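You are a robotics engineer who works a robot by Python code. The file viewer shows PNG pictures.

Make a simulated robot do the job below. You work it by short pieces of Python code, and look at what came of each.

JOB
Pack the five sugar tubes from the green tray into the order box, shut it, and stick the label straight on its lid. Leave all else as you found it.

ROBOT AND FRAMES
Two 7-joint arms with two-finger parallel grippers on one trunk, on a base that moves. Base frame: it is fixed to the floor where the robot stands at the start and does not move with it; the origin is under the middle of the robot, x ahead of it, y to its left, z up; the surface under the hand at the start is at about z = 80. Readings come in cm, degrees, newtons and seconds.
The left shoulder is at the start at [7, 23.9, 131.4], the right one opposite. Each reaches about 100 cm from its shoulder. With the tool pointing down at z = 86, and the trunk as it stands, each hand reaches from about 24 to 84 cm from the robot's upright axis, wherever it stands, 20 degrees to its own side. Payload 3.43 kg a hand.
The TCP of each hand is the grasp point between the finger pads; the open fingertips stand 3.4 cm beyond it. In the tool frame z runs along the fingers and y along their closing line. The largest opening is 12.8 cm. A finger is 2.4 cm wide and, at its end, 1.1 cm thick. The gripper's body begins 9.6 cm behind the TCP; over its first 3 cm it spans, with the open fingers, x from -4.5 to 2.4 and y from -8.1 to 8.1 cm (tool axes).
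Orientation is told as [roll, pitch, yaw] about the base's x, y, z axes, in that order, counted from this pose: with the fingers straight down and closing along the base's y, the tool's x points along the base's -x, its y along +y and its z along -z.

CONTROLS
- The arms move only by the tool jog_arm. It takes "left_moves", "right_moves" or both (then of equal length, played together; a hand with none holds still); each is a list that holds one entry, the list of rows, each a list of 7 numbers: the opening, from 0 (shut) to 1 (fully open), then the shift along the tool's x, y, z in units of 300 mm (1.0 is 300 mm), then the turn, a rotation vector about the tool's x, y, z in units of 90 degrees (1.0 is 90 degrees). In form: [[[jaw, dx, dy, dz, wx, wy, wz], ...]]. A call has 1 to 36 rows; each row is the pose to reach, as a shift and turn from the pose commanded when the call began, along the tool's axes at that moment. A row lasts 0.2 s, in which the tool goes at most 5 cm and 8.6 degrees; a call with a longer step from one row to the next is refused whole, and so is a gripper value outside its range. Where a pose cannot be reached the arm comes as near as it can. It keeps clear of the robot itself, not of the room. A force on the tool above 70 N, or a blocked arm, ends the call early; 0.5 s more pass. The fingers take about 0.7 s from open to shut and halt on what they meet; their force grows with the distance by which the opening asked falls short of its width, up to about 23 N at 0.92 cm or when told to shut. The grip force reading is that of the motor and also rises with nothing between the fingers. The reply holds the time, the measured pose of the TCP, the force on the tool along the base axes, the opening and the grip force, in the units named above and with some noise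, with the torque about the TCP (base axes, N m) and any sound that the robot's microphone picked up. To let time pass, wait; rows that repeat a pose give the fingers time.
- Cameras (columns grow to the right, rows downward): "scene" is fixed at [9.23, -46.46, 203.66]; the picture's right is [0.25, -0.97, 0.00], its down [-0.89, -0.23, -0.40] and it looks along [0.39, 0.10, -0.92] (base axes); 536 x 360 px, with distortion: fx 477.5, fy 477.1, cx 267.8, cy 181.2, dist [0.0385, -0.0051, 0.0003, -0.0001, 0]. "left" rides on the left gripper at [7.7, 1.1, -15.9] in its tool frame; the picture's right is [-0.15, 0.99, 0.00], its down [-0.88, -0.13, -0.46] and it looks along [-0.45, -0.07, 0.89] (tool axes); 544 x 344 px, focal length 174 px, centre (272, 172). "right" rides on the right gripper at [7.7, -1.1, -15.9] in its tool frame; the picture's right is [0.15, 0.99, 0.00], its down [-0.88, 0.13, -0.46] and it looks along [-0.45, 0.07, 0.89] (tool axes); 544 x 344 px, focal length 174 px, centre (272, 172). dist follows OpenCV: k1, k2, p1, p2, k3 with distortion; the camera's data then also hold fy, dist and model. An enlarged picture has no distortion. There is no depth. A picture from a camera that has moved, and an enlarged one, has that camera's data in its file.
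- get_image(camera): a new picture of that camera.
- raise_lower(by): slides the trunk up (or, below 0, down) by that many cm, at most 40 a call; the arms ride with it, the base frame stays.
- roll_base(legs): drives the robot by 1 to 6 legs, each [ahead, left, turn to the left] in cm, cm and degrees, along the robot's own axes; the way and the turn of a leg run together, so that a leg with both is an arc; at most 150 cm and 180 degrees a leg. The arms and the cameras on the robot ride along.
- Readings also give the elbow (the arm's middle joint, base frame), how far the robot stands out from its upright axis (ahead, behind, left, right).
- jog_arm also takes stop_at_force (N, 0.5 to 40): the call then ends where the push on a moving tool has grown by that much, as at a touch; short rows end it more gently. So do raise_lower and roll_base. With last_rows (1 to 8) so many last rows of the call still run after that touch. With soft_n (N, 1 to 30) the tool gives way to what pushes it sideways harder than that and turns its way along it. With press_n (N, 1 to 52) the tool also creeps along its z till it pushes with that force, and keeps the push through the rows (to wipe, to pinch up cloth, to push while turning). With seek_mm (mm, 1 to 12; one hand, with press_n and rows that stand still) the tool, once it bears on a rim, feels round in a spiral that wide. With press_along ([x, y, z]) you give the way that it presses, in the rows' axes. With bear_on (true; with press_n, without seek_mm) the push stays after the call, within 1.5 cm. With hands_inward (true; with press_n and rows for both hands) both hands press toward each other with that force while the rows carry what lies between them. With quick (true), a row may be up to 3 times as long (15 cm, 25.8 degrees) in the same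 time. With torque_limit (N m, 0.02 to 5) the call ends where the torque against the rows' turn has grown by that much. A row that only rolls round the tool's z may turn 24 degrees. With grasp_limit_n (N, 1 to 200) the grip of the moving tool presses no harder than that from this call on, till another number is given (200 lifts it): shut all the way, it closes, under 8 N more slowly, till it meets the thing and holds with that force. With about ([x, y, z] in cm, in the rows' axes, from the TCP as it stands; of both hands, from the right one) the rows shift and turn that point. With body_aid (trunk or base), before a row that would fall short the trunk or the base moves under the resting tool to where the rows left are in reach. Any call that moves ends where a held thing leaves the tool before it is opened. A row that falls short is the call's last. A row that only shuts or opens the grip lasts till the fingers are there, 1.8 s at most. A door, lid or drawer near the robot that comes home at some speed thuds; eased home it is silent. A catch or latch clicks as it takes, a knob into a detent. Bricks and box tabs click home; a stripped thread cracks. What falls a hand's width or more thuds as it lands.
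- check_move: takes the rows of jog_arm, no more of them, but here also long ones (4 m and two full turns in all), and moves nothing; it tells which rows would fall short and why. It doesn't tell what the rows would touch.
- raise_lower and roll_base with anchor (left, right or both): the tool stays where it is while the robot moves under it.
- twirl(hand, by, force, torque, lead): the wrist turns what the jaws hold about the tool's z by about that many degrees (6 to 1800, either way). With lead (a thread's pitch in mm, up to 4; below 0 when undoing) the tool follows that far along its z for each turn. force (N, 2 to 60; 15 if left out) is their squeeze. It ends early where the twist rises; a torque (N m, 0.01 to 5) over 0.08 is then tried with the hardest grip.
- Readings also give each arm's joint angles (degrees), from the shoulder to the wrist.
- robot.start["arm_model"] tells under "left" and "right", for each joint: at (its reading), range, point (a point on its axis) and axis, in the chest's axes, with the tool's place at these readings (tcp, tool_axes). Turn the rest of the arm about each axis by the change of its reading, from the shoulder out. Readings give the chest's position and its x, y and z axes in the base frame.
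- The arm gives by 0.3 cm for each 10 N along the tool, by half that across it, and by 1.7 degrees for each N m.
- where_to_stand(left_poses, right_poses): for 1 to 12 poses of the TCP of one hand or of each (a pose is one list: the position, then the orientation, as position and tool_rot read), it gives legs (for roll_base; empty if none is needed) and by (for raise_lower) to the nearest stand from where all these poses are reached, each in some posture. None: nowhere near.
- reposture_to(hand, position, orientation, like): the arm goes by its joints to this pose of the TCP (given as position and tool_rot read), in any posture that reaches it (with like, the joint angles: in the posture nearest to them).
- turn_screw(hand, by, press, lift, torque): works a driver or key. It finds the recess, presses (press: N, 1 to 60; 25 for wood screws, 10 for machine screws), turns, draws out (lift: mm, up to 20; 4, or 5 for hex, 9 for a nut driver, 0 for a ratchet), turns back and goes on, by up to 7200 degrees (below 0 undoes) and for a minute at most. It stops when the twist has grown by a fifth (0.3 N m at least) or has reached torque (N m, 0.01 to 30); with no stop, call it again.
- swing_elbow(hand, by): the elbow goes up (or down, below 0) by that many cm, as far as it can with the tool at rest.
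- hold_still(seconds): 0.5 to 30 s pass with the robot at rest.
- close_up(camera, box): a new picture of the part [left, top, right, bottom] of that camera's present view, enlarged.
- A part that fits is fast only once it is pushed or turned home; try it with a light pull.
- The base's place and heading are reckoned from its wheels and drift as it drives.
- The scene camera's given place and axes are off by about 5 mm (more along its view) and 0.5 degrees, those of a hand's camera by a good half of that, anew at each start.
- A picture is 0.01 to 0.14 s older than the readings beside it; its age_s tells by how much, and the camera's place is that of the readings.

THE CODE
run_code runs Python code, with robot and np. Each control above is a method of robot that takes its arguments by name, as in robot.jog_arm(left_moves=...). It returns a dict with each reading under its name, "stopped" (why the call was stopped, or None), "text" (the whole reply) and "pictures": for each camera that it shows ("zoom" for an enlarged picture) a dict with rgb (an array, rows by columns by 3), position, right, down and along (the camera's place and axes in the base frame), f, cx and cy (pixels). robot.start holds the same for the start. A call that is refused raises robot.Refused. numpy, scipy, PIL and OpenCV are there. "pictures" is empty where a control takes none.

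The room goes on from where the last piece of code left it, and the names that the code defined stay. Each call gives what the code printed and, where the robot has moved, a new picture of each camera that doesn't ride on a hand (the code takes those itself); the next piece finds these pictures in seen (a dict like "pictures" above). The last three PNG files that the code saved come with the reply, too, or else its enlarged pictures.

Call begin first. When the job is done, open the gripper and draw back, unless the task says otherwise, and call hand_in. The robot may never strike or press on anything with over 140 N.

Request:
begin()

```text
The code runs in /workdir/runs/start0.
clock: 0.0
left_position: [72.23, -0.84, 99.11]
left_tool_rot: [0.1, 0.0, 0.0]
left_wrist_force: [-0.6, 0.0, 0.3]
left_ft_torque: [0.01, -0.02, 0.06]
left_gripper_width: 12.82
left_grasp_force: 0.1
left_joint angles: [57.0, -12.3, -22.0, 59.2, 13.2, -115.5, 28.1]
left_elbow: [43.53, 13.45, 111.08]
right_position: [33.97, -46.23, 95.66]
right_tool_rot: [0.1, 0.1, -0.1]
right_wrist_force: [0.4, -0.1, -0.5]
right_ft_torque: [0.0, 0.01, 0.01]
right_gripper_width: 12.82
right_grasp_force: 0.1
right_joint angles: [-1.8, 93.0, -24.1, 134.5, -106.8, 69.6, -133.0]
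right_elbow: [9.77, -66.95, 132.06]
trunk travel left (down, up): [-79.4, 14.6]
robot x, y, heading: [-0.03, -0.07, -0.2]
stands out: [77.9, 29.9, 30.8, 74.7]
chest position: [0.57, -0.29, 131.33]
chest axes: [[1.0, 0.0, -0.0034], [0.0, 1.0, 0.0024], [0.0034, -0.0024, 1.0]]
at 0 s; pictures: scene
```

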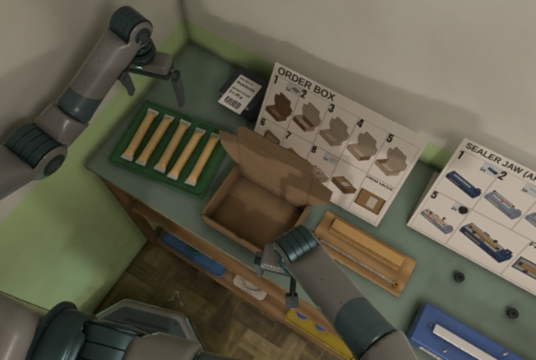

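```python
from PIL import Image
import json
def sv(p,name,scale=1):
    im=Image.fromarray(p['rgb'].astype(np.uint8))
    if scale!=1: im=im.resize((int(im.width*scale),int(im.height*scale)),Image.LANCZOS)
    im.save(name+'.png')
print(robot.start.keys())
print(robot.start['arm_model'])
r=robot.close_up(camera='scene',box=[250,55,430,235])
print(r['text']); print(r['pictures'].keys(), r['pictures']['zoom']['rgb'].shape)
sv(r['pictures']['zoom'],'a')
r=robot.close_up(camera='scene',box=[190,115,340,265]); sv(r['pictures']['zoom'],'b')
r=robot.close_up(camera='scene',box=[100,55,270,215]); sv(r['pictures']['zoom'],'c')
```

```text
dict_keys(['stopped', 'text', 'clock', 'left_position', 'left_tool_rot', 'left_wrist_force', 'left_ft_torque', 'left_gripper_width', 'left_grasp_force', 'left_joint angles', 'left_elbow', 'right_position', 'right_tool_rot', 'right_wrist_force', 'right_ft_torque', 'right_gripper_width', 'right_grasp_force', 'right_joint angles', 'right_elbow', 'trunk travel left (down, up)', 'robot x, y, heading', 'stands out', 'chest position', 'chest axes', 'pictures', 'arm_model'])
{'left': {'at': [56.98, -12.35, -21.97, 59.21, 13.18, -115.51, 28.05], 'range': [[-66.0, 170.0], [-23.0, 147.0], [-147.0, 147.0], [2.0, 144.0], [-164.0, 164.0], [-115.0, 115.0], [-172.0, 172.0]], 'point': [[6.55, 16.64, 0.02], [6.55, 24.25, 0.0], [17.1, 21.49, -6.8], [43.14, 13.85, -19.98], [53.27, 9.31, -18.13], [71.45, -0.36, -8.14], [71.48, -0.38, -13.64]], 'axis': [[0.0, -1.0, 0.0024], [0.5421, 0.002, 0.8403], [-0.8209, 0.2151, 0.5291], [-0.3695, -0.9064, -0.2047], [-0.7943, 0.4224, -0.4366], [-0.4697, -0.8828, 0.0004], [-0.0056, 0.0035, 1.0]], 'slides': [False, False, False, False, False, False, False], 'tcp': [71.58, -0.45, -31.74], 'tool_axes': [[-1.0, -0.0006, -0.0056], [-0.0006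, 1.0, -0.0035], [0.0056, -0.0035, -1.0]]}, 'right': {'at': [-1.83, 93.04, -24.1, 134.52, -106.79, 69.57, -133.04], 'range': [[-66.0, 170.0], [-23.0, 147.0], [-147.0, 147.0], [2.0, 144.0], [-164.0, 164.0], [-115.0, 115.0], [-172.0, 172.0]], 'point': [[6.55, -16.02, 0.1], [6.55, -23.63, 0.11], [6.57, -36.47, 0.82], [9.56, -66.48, 1.07], [18.53, -61.49, -3.54], [33.21, -45.84, -11.51], [33.24, -45.85, -17.01]], 'axis': [[0.0, -1.0, 0.0024], [-0.9996, 0.0001, 0.0286], [0.0015, -0.9985, 0.0553], [0.4342, 0.0504, 0.8994], [0.6412, 0.684, -0.3479], [-0.7312, 0.6822, -0.0065], [0.0056, -0.0035, -1.0]], 'slides': [False, False, False, False, False, False, False], 'tcp': [33.34, -45.92, -35.11], 'tool_axes': [[-1.0, -0.0005, -0.0056], [-0.0005, 1.0, -0.0035], [0.0056, -0.0035, -1.0]]}}
1.99 times; it has an f, cx and cy of its own
dict_keys(['zoom']) (357, 536, 3)
at 0 s; pictures: a.png, b.png, c.png
```

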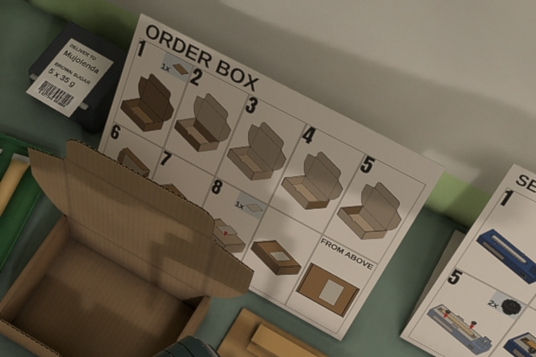

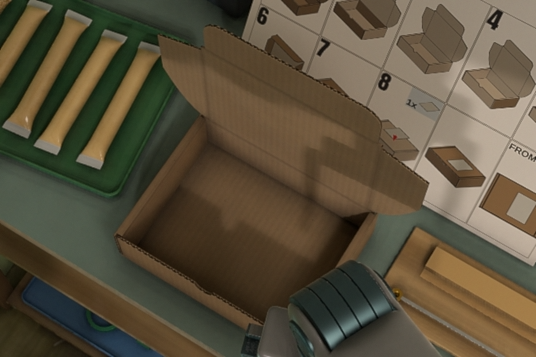

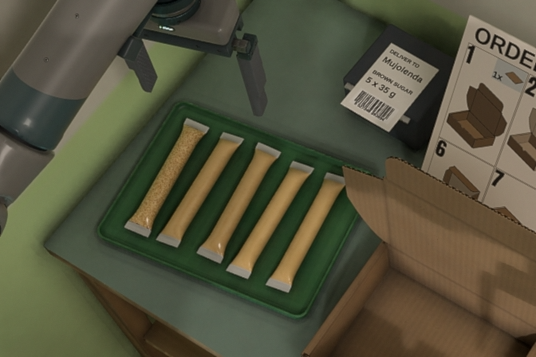

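```python
r=robot.close_up(camera='scene',box=[255,65,345,125]); a=r['pictures']['zoom']
r=robot.close_up(camera='scene',box=[310,110,400,170]); b=r['pictures']['zoom']
r=robot.close_up(camera='scene',box=[250,110,340,170]); c=r['pictures']['zoom']
r=robot.close_up(camera='scene',box=[305,155,395,215]); d=r['pictures']['zoom']
def mont(ps,name,cols=2):
    ims=[p['rgb'] if isinstance(p,dict) else p for p in ps]
    h=max(i.shape[0] for i in ims); w=max(i.shape[1] for i in ims)
    rows=(len(ims)+cols-1)//cols
    M=np.zeros((h*rows,w*cols,3),np.uint8)
    for k,i in enumerate(ims):
        M[(k//cols)*h:(k//cols)*h+i.shape[0],(k%cols)*w:(k%cols)*w+i.shape[1]]=i
    Image.fromarray(M).save(name+'.png')
mont([a,b,c,d],'a')
L=robot.get_image(camera='left'); print(L['text'], L['pictures'].keys())
R=robot.get_image(camera='right')
sv(L['pictures']['left'],'b',2); sv(R['pictures']['right'],'c',2)
print({k:v for k,v in L['pictures']['left'].items() if k!='rgb'})
print({k:v for k,v in robot.start['pictures']['scene'].items() if k!='rgb'})
```

```text
taken dict_keys(['left'])
{'position': array([ 64.55,   0.22, 115.  ]), 'right': array([0.1472, 0.9891, 0.0027]), 'down': array([ 0.8801, -0.1322,  0.4559]), 'along': array([ 0.4513, -0.0647, -0.89  ]), 'f': 174.2, 'cx': 272.0, 'cy': 172.0, 'age_s': 0.024}
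{'position': array([  9.23, -46.46, 203.66]), 'right': array([ 0.2477, -0.9688,  0.    ]), 'down': array([-0.8879, -0.227 , -0.4002]), 'along': array([ 0.3877,  0.0991, -0.9164]), 'f': 477.5, 'cx': 267.8, 'cy': 181.2, 'fy': 477.1, 'dist': array([ 0.0385, -0.0051,  0.0003, -0.0001,  0.    ]), 'model': 'radial', 'age_s': 0.073}
at 0 s; pictures: a.png, b.png, c.png
```

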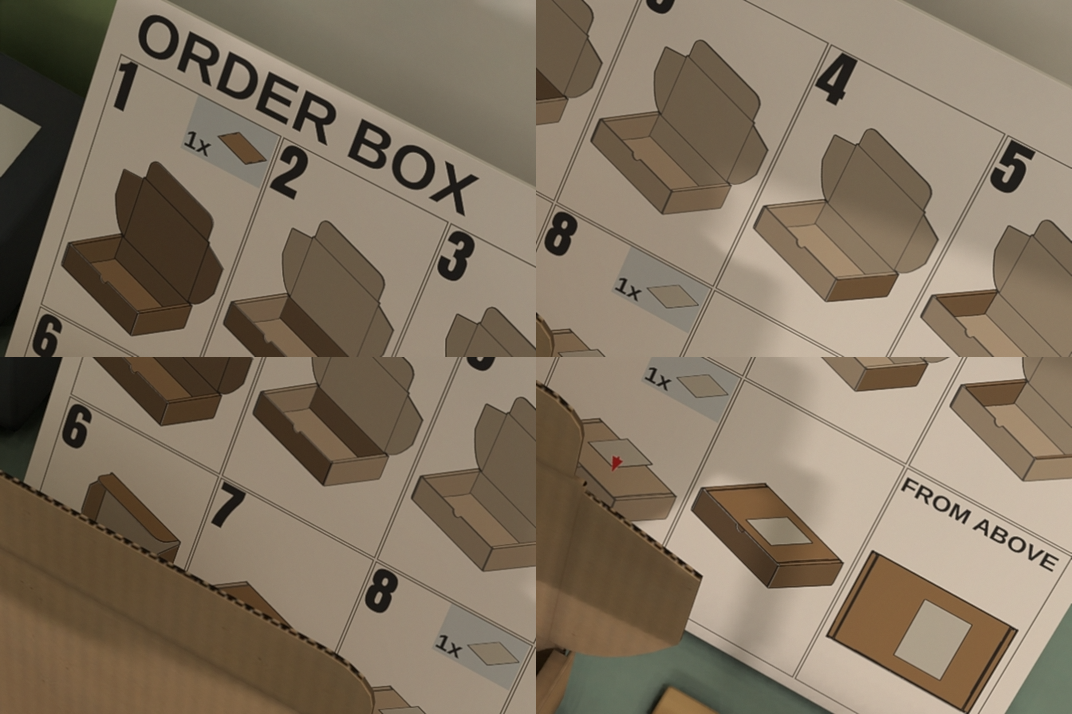

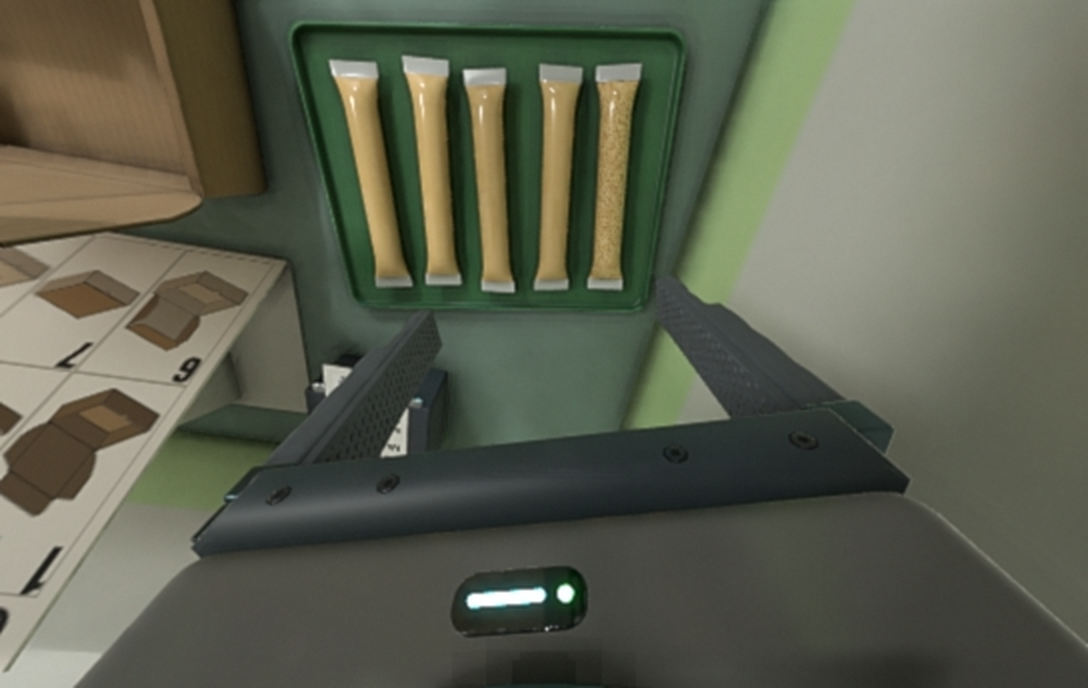

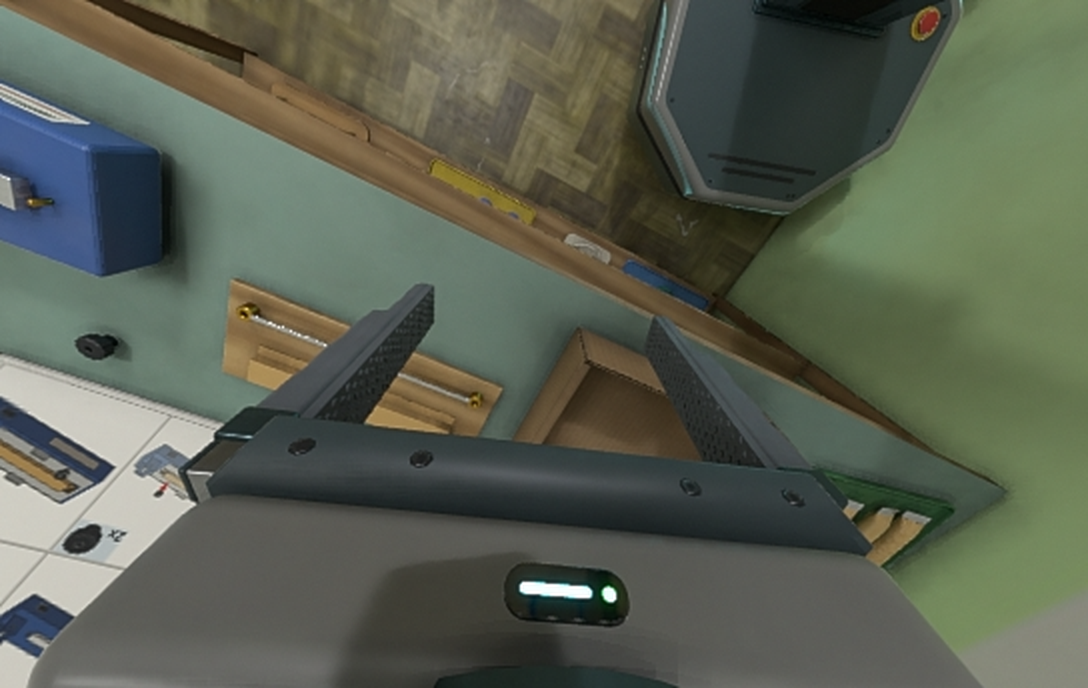

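```python
import cv2
from scipy.spatial.transform import Rotation as Rot
np.set_printoptions(precision=2,suppress=True,linewidth=150)
def ray(p,u,v):
    f=p['f']; fy=p.get('fy',f)
    if 'dist' in p and p['dist'] is not None:
        K=np.array([[f,0,p['cx']],[0,fy,p['cy']],[0,0,1.]])
        x,y=cv2.undistortPoints(np.array([[[u,v]]],float),K,np.array(p['dist'],float))[0,0]
    else: x=(u-p['cx'])/f; y=(v-p['cy'])/fy
    d=np.array(p['along'])+x*np.array(p['right'])+y*np.array(p['down'])
    return np.array(p['position'],float), d/np.linalg.norm(d)
def onz(p,u,v,z):
    o,d=ray(p,u,v); return o+d*(z-o[2])/d[2]
def tri(*obs):
    A=np.zeros((3,3));b=np.zeros(3);rs=[]
    for p,u,v in obs:
        o,d=ray(p,u,v); M=np.eye(3)-np.outer(d,d); A+=M;b+=M@o; rs.append((o,M))
    X=np.linalg.solve(A,b)
    return X,[round(float(np.linalg.norm(M@(X-o))),2) for o,M in rs]
def proj(p,X):
    q=np.array(X,float)-p['position']
    x=q@p['right']/(q@p['along']); y=q@p['down']/(q@p['along'])
    if 'dist' in p:
        k=p['dist']; r2=x*x+y*y; s=1+k[0]*r2+k[1]*r2*r2; x*=s;y*=s
    return np.array([p['cx']+p['f']*x,p['cy']+p.get('fy',p['f'])*y])
def zoom(cam,box):
    return robot.close_up(camera=cam,box=box)['pictures']['zoom']
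def pic(cam):
    return robot.get_image(camera=cam)['pictures'][cam]
z1=zoom('left',[0,110,150,210]); z2=zoom('left',[0,0,200,130])
sv({'rgb':z1['rgb'][::-1,::-1]},'a',2)
sv(z2,'b',2)
L0=L['pictures']['left']; R0=R['pictures']['right']; S0=pic('scene'); sv(S0,'c',2)
```

```text
at 0 s; pictures: a.png, b.png, c.png
```

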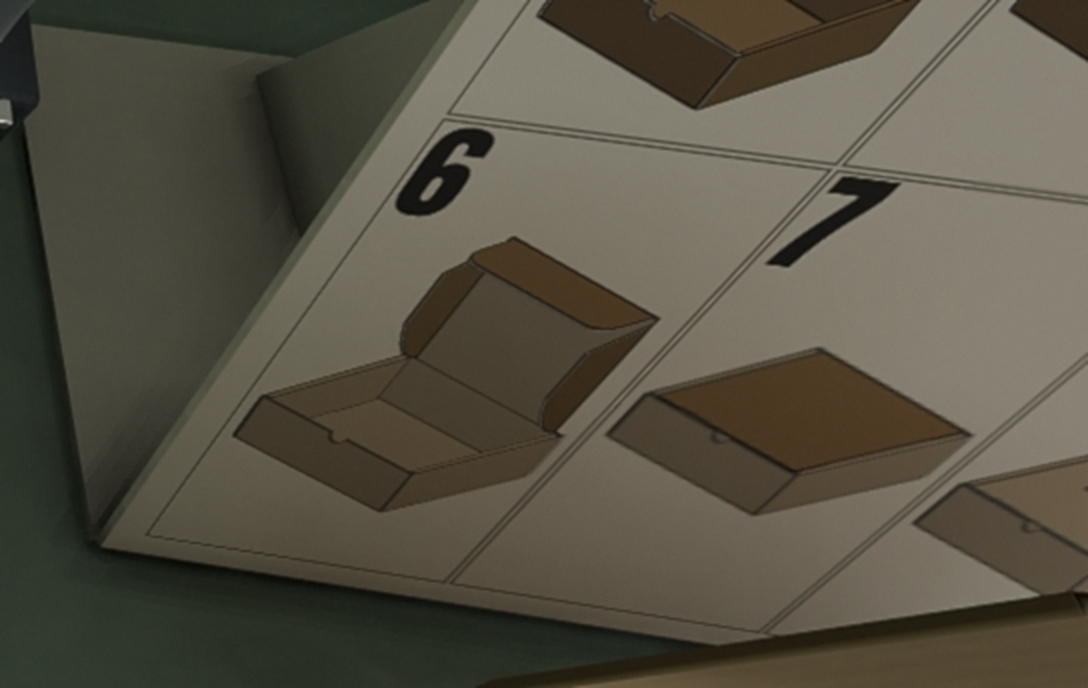

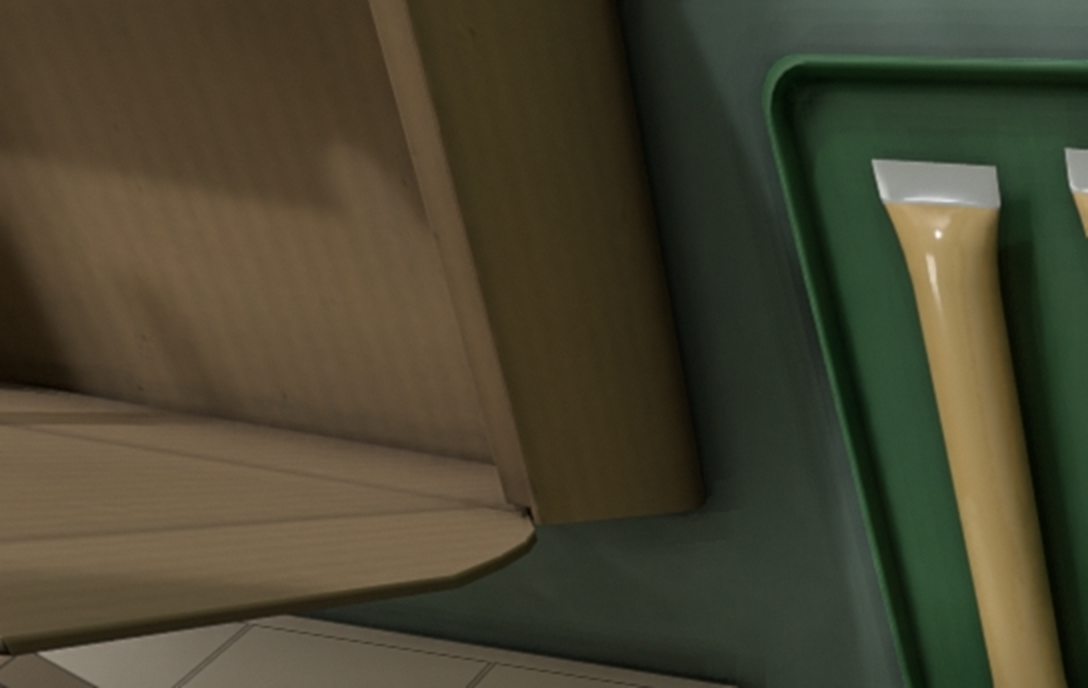

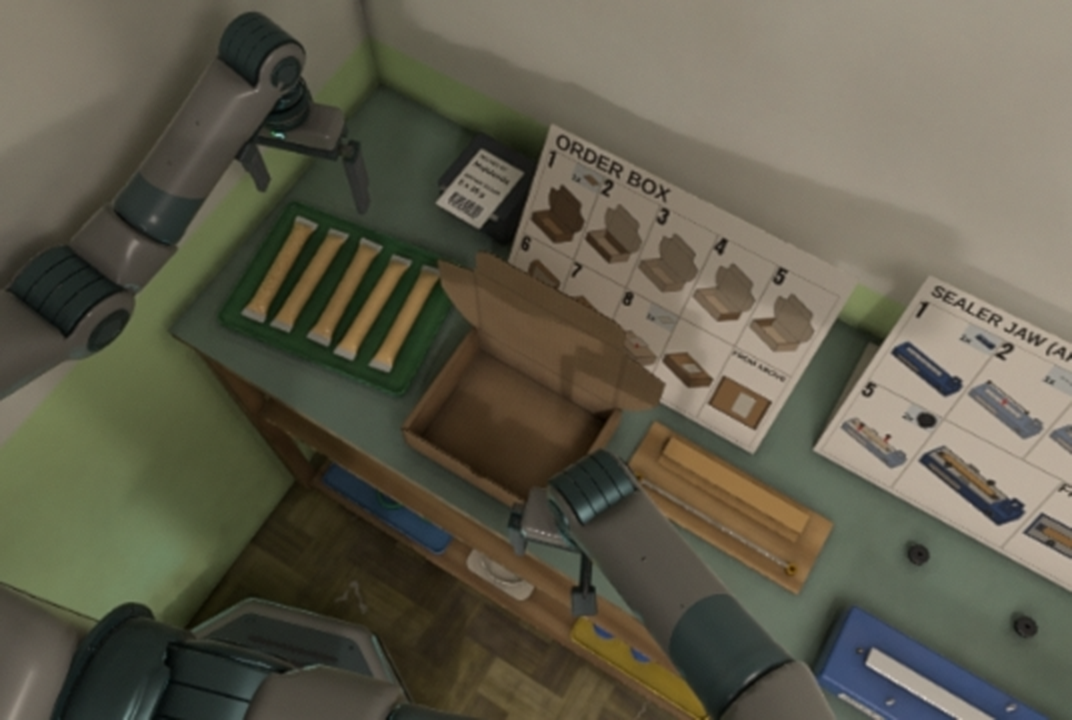

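```python
s=lambda u,v:(S0,u/2,v/2)
l=lambda u,v:(L0,u/2,v/2)
rr=lambda u,v:(R0,u/2,v/2)
print('back left top',tri(s(473,328),(z2,530/2,515/2)))
print('tube near ends')
for a,b in [((253,316),(619,71)),((281,326),(561,73)),((319,340),(485,76)),((345,353),(426,65)),((380,366),(354,69))]:
    print(tri(s(*a),l(*b)))
print('far ends')
for a,b in [((307,222),(605,285)),((338,234),(551,285)),((371,244),(498,287)),((401,260),(443,280)),((432,270),(394,283))]:
    print(tri(s(*a),l(*b)))
print('table corner',tri(s(170,331),rr(1005,490)))
for n,(u,v) in dict(corner=(170,331),back=(380,85),edge=(620,615),edge2=(400,485),wall=(870,325),sheetR=(755,450)).items(): print(n,onz(S0,u/2,v/2,80))
print('box front right top',onz(R0,582/2,329/2,86))
print('box front left top',onz(S0,403/2,428/2,86))
print('box back right top',onz(S0,624/2,410/2,86))
```

```text
back left top (array([ 62.12, -24.62,  87.  ]), [0.71, 0.71])
tube near ends
(array([58.6 ,  7.64, 80.14]), [0.4, 0.4])
(array([58.04,  3.02, 80.52]), [0.47, 0.47])
(array([57.31, -2.99, 80.71]), [0.51, 0.51])
(array([56.1 , -7.32, 81.28]), [0.47, 0.47])
(array([ 55.47, -12.77,  81.46]), [0.57, 0.57])
far ends
(array([75.44,  5.17, 81.11]), [0.7, 0.7])
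(array([74.29, -0.21, 81.94]), [0.74, 0.74])
(array([73.73, -5.42, 82.09]), [0.66, 0.66])
(array([ 72.24, -10.49,  82.16]), [0.66, 0.66])
(array([ 71.83, -15.29,  82.08]), [0.67, 0.67])
table corner (array([54.3 , 18.75, 79.41]), [0.72, 0.72])
corner [53.38 18.62 80.  ]
back [102.63   3.29  80.  ]
edge [ 30.43 -52.05  80.  ]
edge2 [ 39.73 -19.97  80.  ]
wall [ 79.07 -78.    80.  ]
sheetR [ 56.35 -65.11  80.  ]
box front right top [ 37.38 -42.69  86.  ]
box front left top [ 45.68 -19.3   86.  ]
box back right top [ 55.26 -46.69  86.  ]
at 0 s; pictures: none, as the robot has not moved
```

```python
print('wall floor line',onz(S0,295/2,485/2,0),onz(S0,195/2,612/2,0))
print('wall floor line R',onz(R0,722/2,297/2,0),onz(R0,780/2,220/2,0))
R00=np.diag([-1.,1,-1])
def rpy2R(rpy): return Rot.from_euler('xyz',rpy,degrees=True).as_matrix()@R00
def R2rpy(R): return Rot.from_matrix(R@R00).as_euler('xyz',degrees=True)
ST=dict(robot.start)
JAW={'left':1.0,'right':1.0}
def upd(r):
    for k,v in r.items():
        if k not in('pictures',): ST[k]=v
    return r
def pose(h): return np.array(ST[h+'_position'],float), rpy2R(ST[h+'_tool_rot'])
def show(h=None):
    for k in ([h] if h else ['left','right']):
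        print(k,'p',np.array(ST[k+'_position']),'rpy',np.array(ST[k+'_tool_rot']),'F',np.array(ST[k+'_wrist_force']),'T',np.array(ST[k+'_ft_torque']),'w',ST[k+'_gripper_width'],'g',ST[k+'_grasp_force'],'elb',np.array(ST[k+'_elbow']),'q',np.round(ST[k+'_joint angles']).astype(int))
    if ST.get('stopped'): print('STOPPED',ST['stopped'])
def row(p0,R0_,p,R,j):
    d=R0_.T@(np.array(p)-p0)/30.
    w=Rot.from_matrix(R0_.T@R).as_rotvec(degrees=True)/90.
    return [float(j)]+[float(x) for x in d]+[float(x) for x in w]
def interp(p0,R0_,wps,step=3.0,astep=6.0):
    out=[];p,R=p0,R0_
    for (q,Q) in wps:
        q=np.array(q,float)
        rv=Rot.from_matrix(R.T@Q).as_rotvec()
        n=max(1,int(np.ceil(max(np.linalg.norm(q-p)/step,np.degrees(np.linalg.norm(rv))/astep))))
        for i in range(1,n+1):
            out.append((p+(q-p)*i/n,R@Rot.from_rotvec(rv*i/n).as_matrix()))
        p,R=q,Q
    return out
def extra(r):
    for ln in r['text'].split('\n'):
        if not any(ln.startswith(k) for k in ('clock','left_','right_','trunk travel','robot x','stands out','chest')): print('  >',ln)
def play(paths,jaws=None,quiet=False,**kw):
    # paths: dict hand -> list of (p,R)
    jaws=jaws or {}
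    for h in jaws: JAW[h]=jaws[h]
    n=max(len(v) for v in paths.values())
    paths={h:v+[v[-1]]*(n-len(v)) for h,v in paths.items()}
    for i0 in range(0,n,36):
        args={}
        for h,v in paths.items():
            p0,R0_=pose(h)
            args[h+'_moves']=[[row(p0,R0_,p,R,JAW[h]) for p,R in v[i0:i0+36]]]
        r=upd(robot.jog_arm(**args,**kw))
        if not quiet: extra(r)
        if r['stopped']: break
    return r
def go(h,p=None,R=None,jaw=None,step=3.0,astep=6.0,hold=0,via=[],**kw):
    p0,R0_=pose(h)
    p=p0 if p is None else np.array(p,float); R=R0_ if R is None else R
    path=interp(p0,R0_,list(via)+[(p,R)],step,astep); path+= [path[-1]]*hold
    return play({h:path},{h:jaw} if jaw is not None else None,**kw)
def chk(h,wps):
    p0,R0_=pose(h)
    r=robot.check_move(**{h+'_moves':[[row(p0,R0_,p,R,JAW[h]) for p,R in wps]]})
    print(r['text'])
    return r
pl,Rl=pose('left'); pr,Rr=pose('right')
chk('left',[(np.array([55,-2,118]),Rl)])
chk('right',[(np.array([34,-46,118]),Rr)])
```

```text
wall floor line [53.81 19.49  0.  ] [23.11 30.01  0.  ]
wall floor line R [56.11 17.86  0.  ] [29.96 26.09  0.  ]
every row is in reach
every row is in reach
at 0 s; pictures: scene
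```

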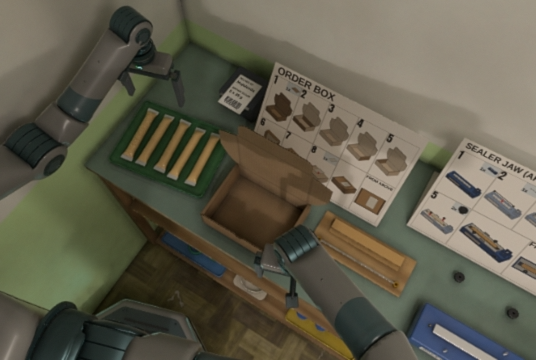

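```python
r=upd(robot.raise_lower(by=14)); extra(r); show()
r=upd(robot.roll_base(legs=[[-3,-11,0]])); extra(r); show(); print(ST['robot x, y, heading'])
L1=pic('left');R1=pic('right'); sv(L1,'a',2); sv(R1,'b',2)
```

```text
left p [ 72.39  -0.91 112.94] rpy [0.2 0.1 0. ] F [-0.8  0.6  0. ] T [ 0.01 -0.01  0.  ] w 12.82 g 0.1 elb [ 43.29  13.82 125.17] q [  57  -12  -22   59   13 -116   28]
right p [ 34.02 -46.41 109.64] rpy [ 0.2  0.2 -0.1] F [-1.4 -0.3 -0.2] T [0.05 0.   0.  ] w 12.82 g 0.2 elb [ 10.05 -66.97 146.24] q [  -3   93  -23  134 -107   70 -133]
left p [ 69.45 -11.6  113.06] rpy [0.1 0.  0.1] F [0.7 0.8 0. ] T [-0.04  0.01 -0.01] w 12.82 g 0.1 elb [ 40.68   2.9  125.27] q [  57  -12  -22   59   13 -116   28]
right p [ 31.34 -57.19 109.81] rpy [0.1 0.1 0. ] F [-0.9  0.3 -0.4] T [-0.02  0.01  0.01] w 12.82 g 0.0 elb [  7.13 -77.62 146.14] q [  -2   93  -23  135 -107   70 -133]
[-3.11, -10.73, 0.2]
at 5 s; pictures: scene, a.png, b.png
```

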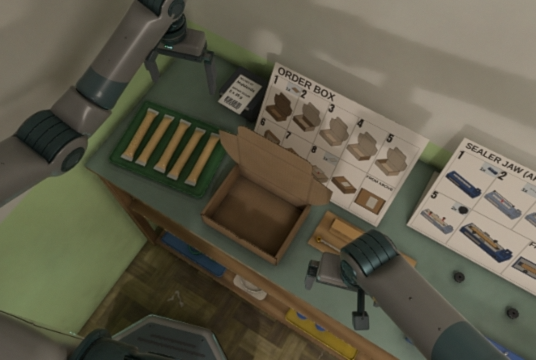

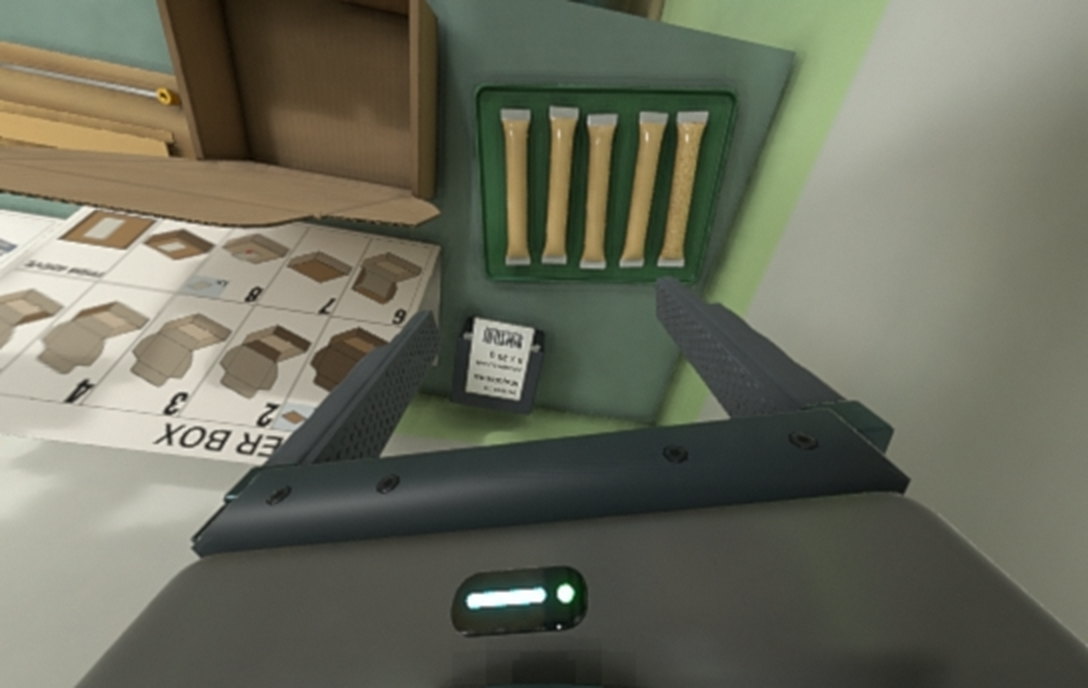

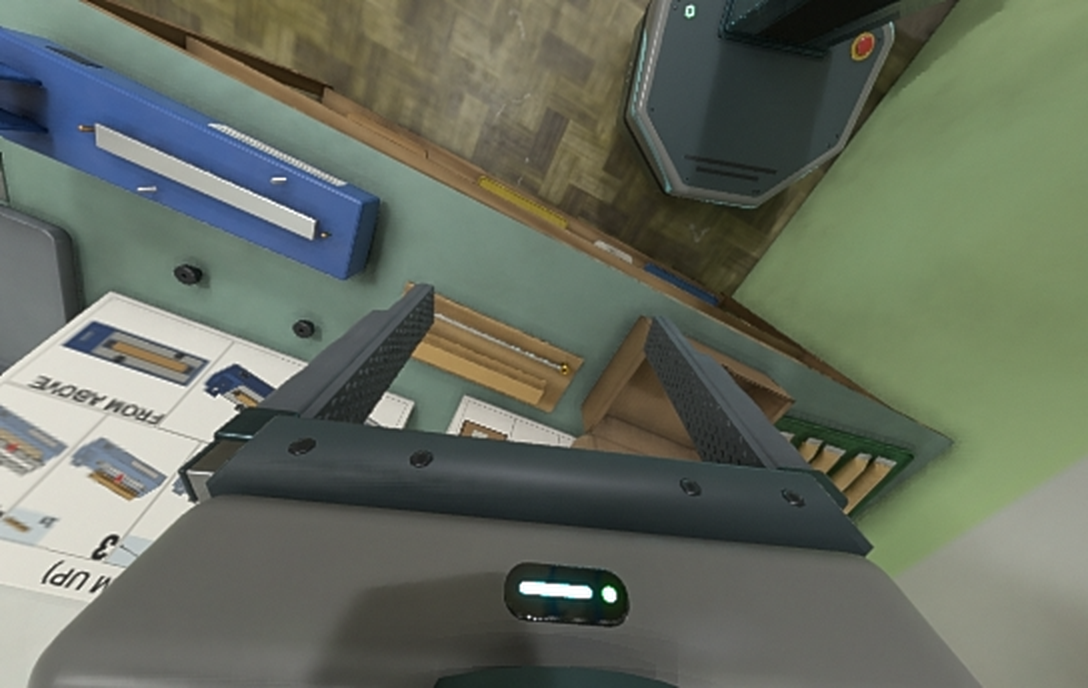

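```python
zl1=zoom('left',[205,150,295,210]); sv(zl1,'a',2)
zs1=zoom('scene',[200,62,290,122]); sv(zs1,'b',2)
zs2=zoom('scene',[170,120,380,270]); sv(zs2,'c',2)
```

```text
at 5 s; pictures: a.png, b.png, c.png
```

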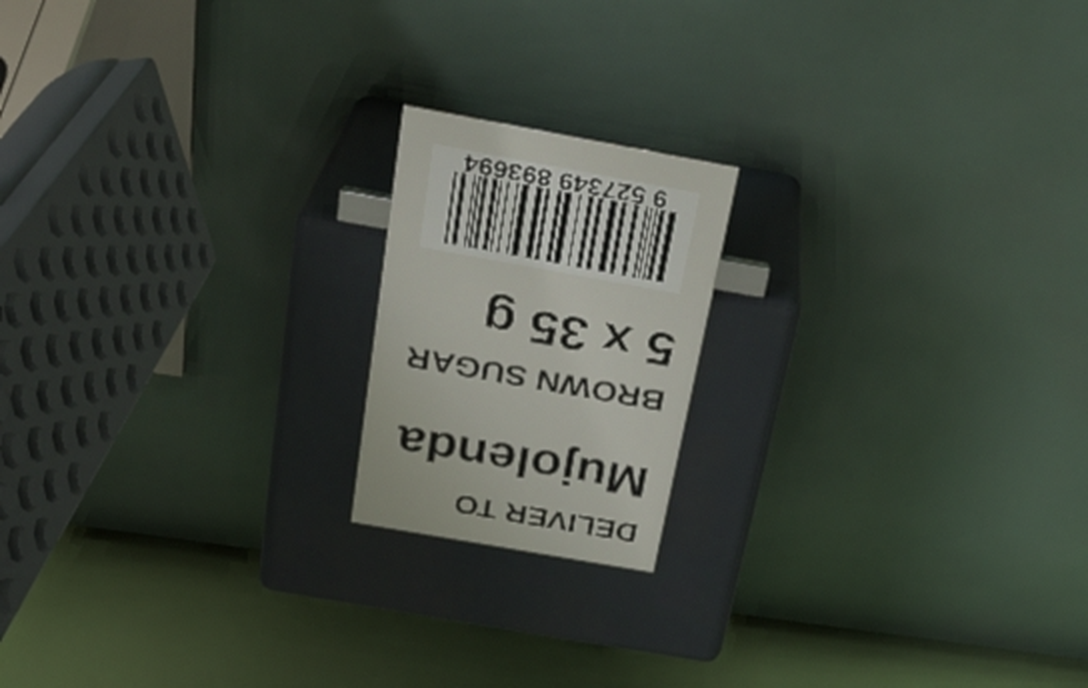

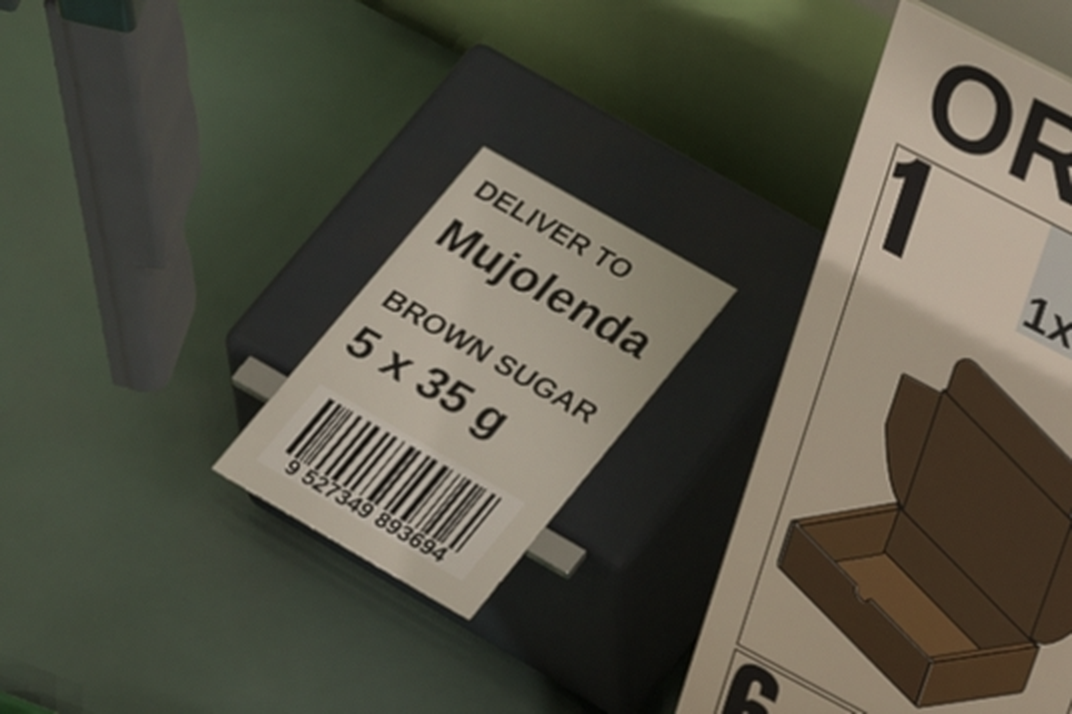

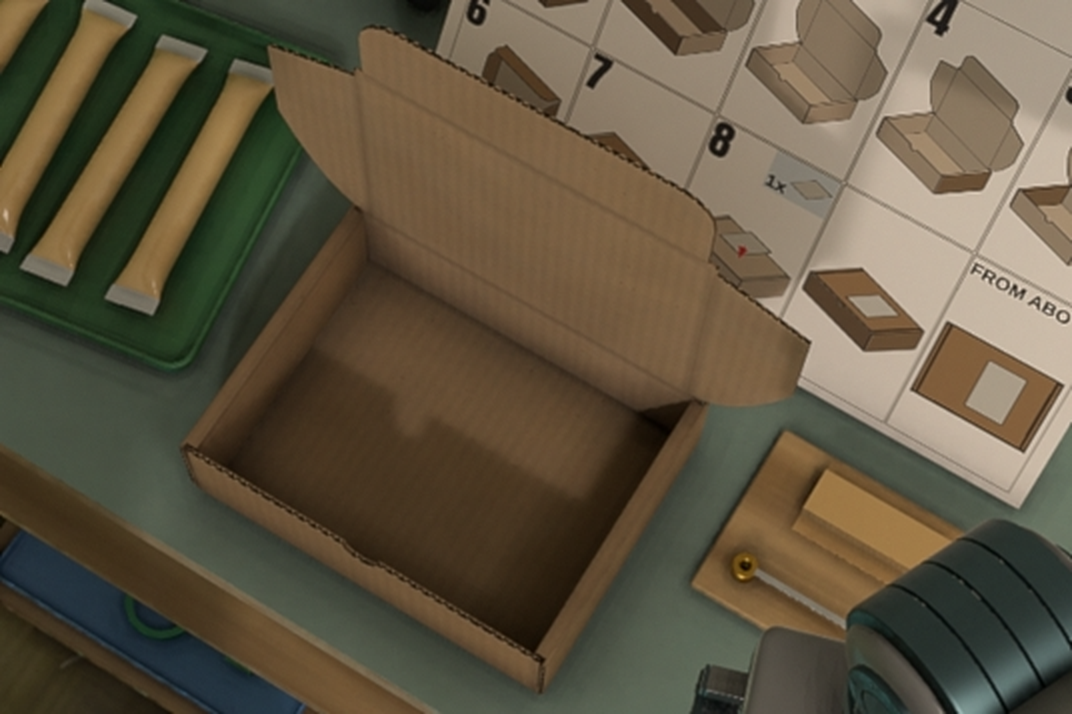

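```python
for a,b in [((212,468),(738,168)),((470,620),(404,104)),((738,290),(352,521)),((484,146),(654,572)),((232,381),(770,263)),((568,576),(341,188))]:
    print(tri((zs1,a[0]/2,a[1]/2),(zl1,b[0]/2,b[1]/2)))
print('lid tips',tri((zs2,269/2,46/2),(L1,441/2,212/2)))
print('back right top',tri((zs2,707/2,404/2),(L1,190/2,158/2)))
print('back left top',tri((zs2,354/2,208/2),(L1,417/2,197/2)))
pl,Rl=pose('left')
go('left',[52,-2,119]); show('left')
pr,Rr=pose('right')
go('right',[34,-50,117]); show('right')
```

```text
(array([ 79.47, -14.14,  87.89]), [0.65, 0.65])
(array([ 76.94, -21.25,  87.8 ]), [0.62, 0.62])
(array([ 87.11, -24.98,  88.55]), [0.62, 0.62])
(array([ 89.3 , -17.96,  89.03]), [0.62, 0.62])
(array([ 81.94, -13.84,  87.92]), [0.63, 0.63])
(array([ 78.69, -23.14,  87.85]), [0.64, 0.64])
lid tips (array([ 64.07, -19.48,  98.6 ]), [0.34, 0.34])
back right top (array([ 55.16, -46.68,  87.54]), [0.55, 0.55])
back left top (array([ 62.26, -24.64,  86.44]), [0.56, 0.56])
  > left joints allow a turn about the tool's z of: [230.0, -110.0]
  > the left forearm leant on something, up to 49 N
  > stops so far: 1
  > stopped in row 5 (left hand): the arm was blocked (forearm on something outside); the commanded pose is now the measured one
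left p [ 62.85  -8.73 115.27] rpy [ 0.4 -0.8 -0.3] F [-0.7  1.5 -1. ] T [0.   0.03 0.01] w 12.82 g 0.0 elb [ 42.49  16.11 126.13] q [  61    7  -51   82   52 -115   55]
STOPPED stopped in row 5 (left hand): the arm was blocked (forearm on something outside); the commanded pose is now the measured one
  > right joints allow a turn about the tool's z of: [290.0, -50.0]
  > the left forearm leant on something, up to 11 N
  > stops so far: 1
right p [ 34.17 -49.76 117.12] rpy [0.1 0.1 0. ] F [-0.6 -0.5  0.4] T [ 0.02 -0.01 -0.01] w 12.82 g 0.1 elb [ 12.97 -75.03 133.15] q [  25   72  -23  140  -99  104 -123]
at 8 s; pictures: scene
```

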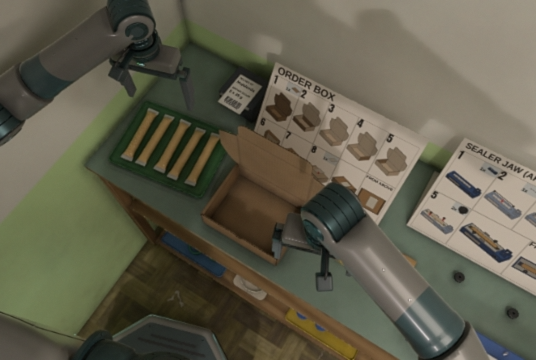

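```python
r=upd(robot.roll_base(legs=[[-2,-7,0]])); extra(r); show(); print(ST['robot x, y, heading'])
AM=robot.start['arm_model']
def fk(h,q,chest=None):
    m=AM[h]; T=np.eye(4); pts=[]
    for i in range(7):
        a=np.array(m['axis'][i]); a/=np.linalg.norm(a); p=np.array(m['point'][i])
        pts.append(T[:3,:3]@p+T[:3,3])
        Ri=Rot.from_rotvec(a*np.radians(q[i]-m['at'][i])).as_matrix()
        Ti=np.eye(4);Ti[:3,:3]=Ri;Ti[:3,3]=p-Ri@p; T=T@Ti
    tcp=T[:3,:3]@np.array(m['tcp'])+T[:3,3]; R=T[:3,:3]@np.array(m['tool_axes']).T
    C,c=(np.array(ST['chest axes']).T,np.array(ST['chest position'])) if chest is None else chest
    return C@tcp+c, C@R, np.array([C@p+c for p in pts])
for h in ('left','right'):
    p,R,pts=fk(h,ST[h+'_joint angles']); print(p,R2rpy(R)); print(pts)
```

```text
> the left forearm leant on something, up to 7 N
  > stops so far: 1
left p [ 61.08 -15.36 115.24] rpy [ 0.1 -0.5 -0.1] F [-0.6 -0.3 -0.6] T [-0.02  0.06  0.  ] w 12.82 g 0.1 elb [ 40.28   9.01 126.37] q [  61    7  -51   82   52 -116   55]
right p [ 32.22 -56.38 117.25] rpy [0.2 0.  0.3] F [-0.2  1.   0.8] T [-0.05  0.01  0.  ] w 12.82 g 0.0 elb [ 11.56 -82.42 133.14] q [  25   72  -23  140  -99  104 -123]
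[-4.79, -17.89, 0.5]
[ 60.66 -15.   115.43] [-0.02 -0.78 -0.12]
[[  2.29  -1.28 145.17]
 [  2.27   6.33 145.15]
 [ 13.39   7.96 138.92]
 [ 40.64   9.24 126.02]
 [ 48.73   1.99 128.97]
 [ 60.34 -14.98 139.03]
 [ 60.41 -14.98 133.53]]
[ 31.91 -56.17 117.45] [-0.1  -0.02  0.14]
[[  2.35 -33.94 145.24]
 [  2.37 -41.55 145.25]
 [  4.09 -53.76 141.61]
 [ 11.34 -81.82 133.27]
 [ 19.8  -74.73 135.43]
 [ 31.9  -56.13 141.05]
 [ 31.9  -56.13 135.55]]
at 10 s; pictures: scene
```

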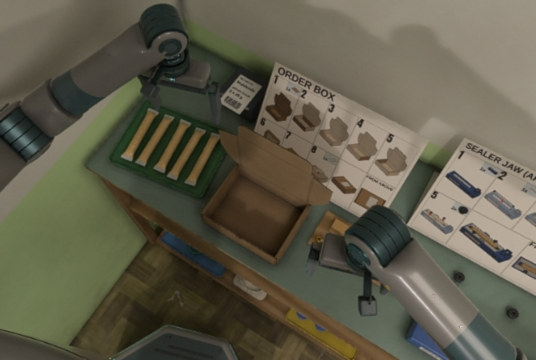

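```python
L2=pic('left'); sv(L2,'a',2)
zl2=zoom('left',[40,20,280,172]); sv(zl2,'b',2)
pl,Rl=pose('left')
r=chk('left',[(pl+[0,0,2],Rl)]); print(r.keys())
```

```text
every row is in reach
dict_keys(['stopped', 'text', 'every row is in reach', 'pictures'])
at 10 s; pictures: scene, a.png, b.png
```

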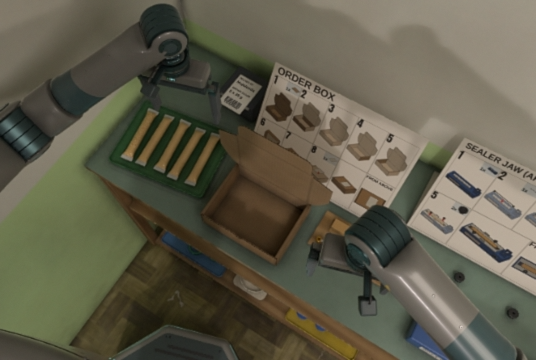

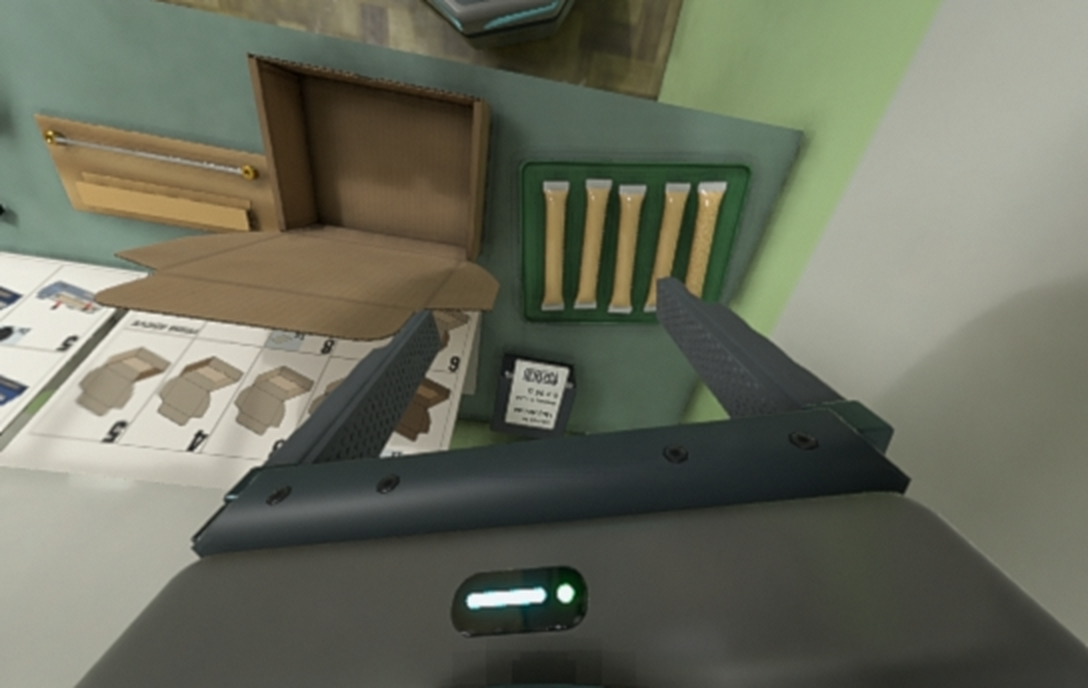

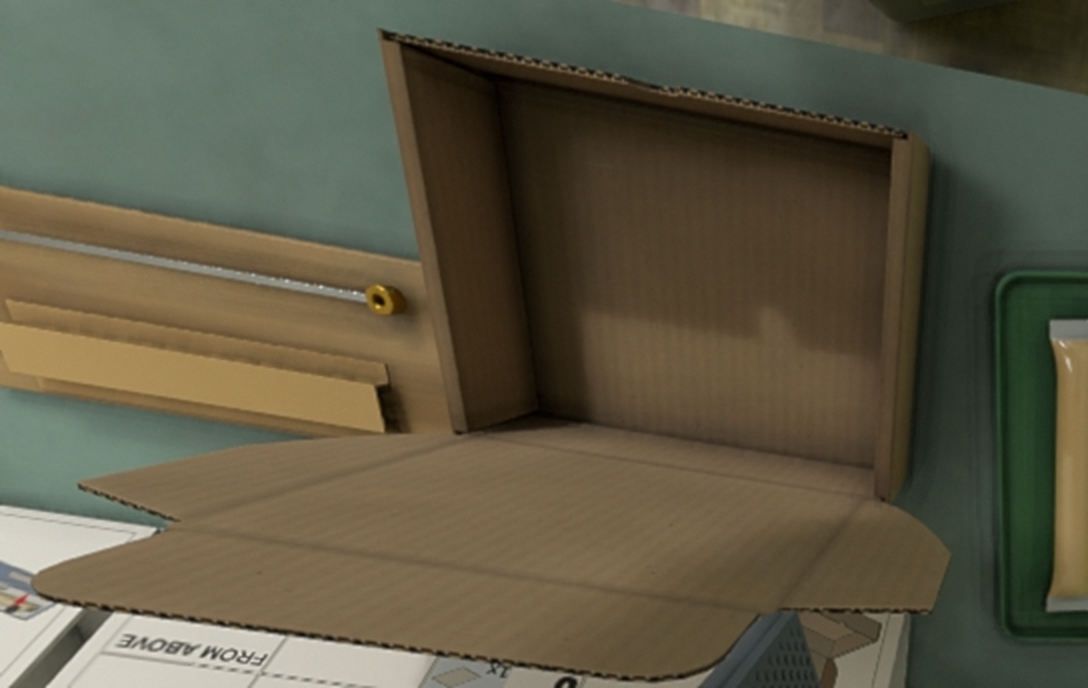

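```python
A0=-18.0
RT=Rot.from_euler('z',A0,degrees=True).as_matrix()
def T(u,v,z): return RT@np.array([u,v,z],float)
def U(p): return RT.T@np.array(p,float)
def RR(roll=0,pitch=0,yaw=0): return RT@rpy2R([roll,pitch,yaw])
def triU(*obs):
    X,e=tri(*obs); return U(X),e
for n,a,b in [('FR top',(545,659),(379,30)),('FL top',(181,446),(921,136)),('BR top',(707,404),(452,434)),('BL top',(354,208),(890,500)),('Ltip',(269,46),(932,611)),('Rtip',(811,343),(78,486)),('R root',(716,266),(172,522)),('floor BL',(368,260),(873,466)),('floor BR',(667,431),(538,412))]:
    print(n,*triU((zs2,a[0]/2,a[1]/2),(zl2,b[0]/2,b[1]/2)))
```

```text
FR top [ 49.99 -27.26  86.7 ] [0.25, 0.25]
FL top [49.78 -3.7  84.84] [0.21, 0.21]
BR top [ 67.11 -27.18  86.77] [0.48, 0.48]
BL top [67.13 -3.82 85.64] [0.53, 0.53]
Ltip [ 67.07   0.44 100.7 ] [0.61, 0.61]
Rtip [ 67.25 -31.55 101.01] [0.45, 0.45]
R root [ 67.11 -25.94 103.53] [0.33, 0.33]
floor BL [66.03 -5.43 82.47] [0.64, 0.64]
floor BR [ 66.43 -25.48  81.56] [0.51, 0.51]
at 10 s; pictures: none, as the robot has not moved
```

```python
def onplane(p,u,v,ax,val):
    o,d=ray(p,u,v); o=U(o);d=U(d); return o+d*(val-o[ax])/d[ax]
print(onplane(zs2,540/2,108/2,0,67.2),onplane(zl2,400/2,641/2,0,67.2))
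def elbv(): return U(ST['left_elbow'])[1]
def worst_elbow(p,R):
    sh=U(fk('left',ST['left_joint angles'])[2][1]); w=U(p-R[:,2]*23.6)
    d=np.linalg.norm(w-sh); a=(43.3**2-34.2**2+d*d)/(2*d); r=np.sqrt(max(0,43.3**2-a*a)); n=(w-sh)/d
    return sh[1]+a*n[1]+r*np.sqrt(1-n[1]**2)
def goL(p=None,R=None,jaw=None,step=3.0,astep=6.0,hold=0,via=[],lim=24.5,**kw):
    p0,R0_=pose('left')
    p=p0 if p is None else np.array(p,float); R=R0_ if R is None else R
    path=interp(p0,R0_,list(via)+[(p,R)],step,astep)
    if max(worst_elbow(*x) for x in path)<26:
        return play({'left':path+[path[-1]]*hold},{'left':jaw} if jaw is not None else None,quiet=True,**kw)
    i=0
    while i<len(path):
        e=elbv(); n=1 if e>20 else 2 if e>14 else 3 if e>6 else 4
        seg=path[i:i+n]; i+=n
        if i>=len(path): seg=seg+[seg[-1]]*hold
        r=play({'left':seg},{'left':jaw} if jaw is not None else None,quiet=True,**kw)
        if r['stopped']: extra(r); return r
        if elbv()>lim and elbv()>e+0.1: 
            print('ELBOW GUARD',elbv()); r['stopped']='elbow'; raise RuntimeError('elbow guard')
    return r
def showU(h=None):
    for k in ([h] if h else ['left','right']):
        p,R=pose(k)
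        print(k,'uvz',U(p),'rpy',R2rpy(RT.T@R),'F',U(ST[k+'_wrist_force']),'T',U(ST[k+'_ft_torque']),'w',ST[k+'_gripper_width'],'g',ST[k+'_grasp_force'],'elb',U(ST[k+'_elbow']),'q',np.round(ST[k+'_joint angles']).astype(int))
    if ST.get('stopped'): print('STOPPED',ST['stopped'])
showU()
pl,Rl=pose('left')
Rn=rpy2R([0,-30,0]); w=pl-Rl[:,2]*23.6
goL(w+Rn[:,2]*23.6,Rn); showU('left')
```

```text
[ 67.2  -15.58 108.55] [ 67.2  -13.95 109.99]
left uvz [ 62.84   4.27 115.24] rpy [ 0.1 -0.5 17.9] F [-0.48 -0.47 -0.6 ] T [-0.04  0.05  0.  ] w 12.82 g 0.1 elb [ 35.52  21.02 126.37] q [  61    7  -51   82   52 -116   55]
right uvz [ 48.07 -43.66 117.25] rpy [ 0.2  0.  18.3] F [-0.5   0.89  0.8 ] T [-0.05 -0.01  0.  ] w 12.82 g 0.0 elb [ 36.46 -74.81 133.14] q [  25   72  -23  140  -99  104 -123]
left uvz [ 73.78   7.95 118.33] rpy [ -0.1 -29.9  18.1] F [ 0.23  0.6  -0.1 ] T [ 0.01 -0.03 -0.01] w 12.82 g 0.1 elb [ 36.1   23.97 129.8 ] q [ 67  11 -62  82  37 -92  56]
at 14 s; pictures: scene
```

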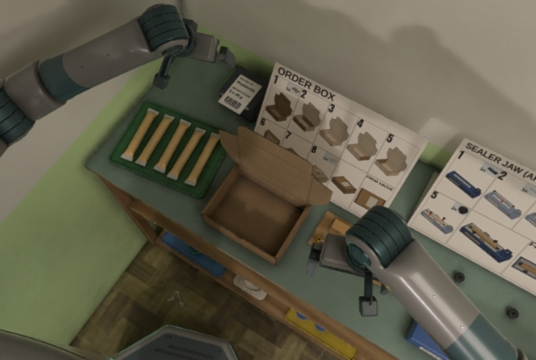

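```python
r=upd(robot.roll_base(legs=[[-5.5,-13.5,0],[0,0,-18.5]])); extra(r); showU(); print(ST['robot x, y, heading'], U(ST['chest position']))
```

```text
> stops so far: 1
left uvz [ 77.19 -30.26 118.35] rpy [  0.2 -30.1   0.3] F [ 1.58 -0.01  0.1 ] T [-0.02 -0.01 -0.02] w 12.82 g 0.1 elb [ 46.67  -3.35 129.87] q [ 67  11 -62  82  37 -92  56]
right uvz [ 36.99 -71.58 117.25] rpy [0.1 0.1 0.3] F [ 0.09 -0.6  -0.2 ] T [ 0.01 -0.03 -0.02] w 12.82 g 0.0 elb [ 16.04 -96.63 133.37] q [  25   72  -23  140  -99  104 -123]
[-10.33, -31.21, -18.0] [  0.35 -33.25 145.3 ]
at 17 s; pictures: scene
```

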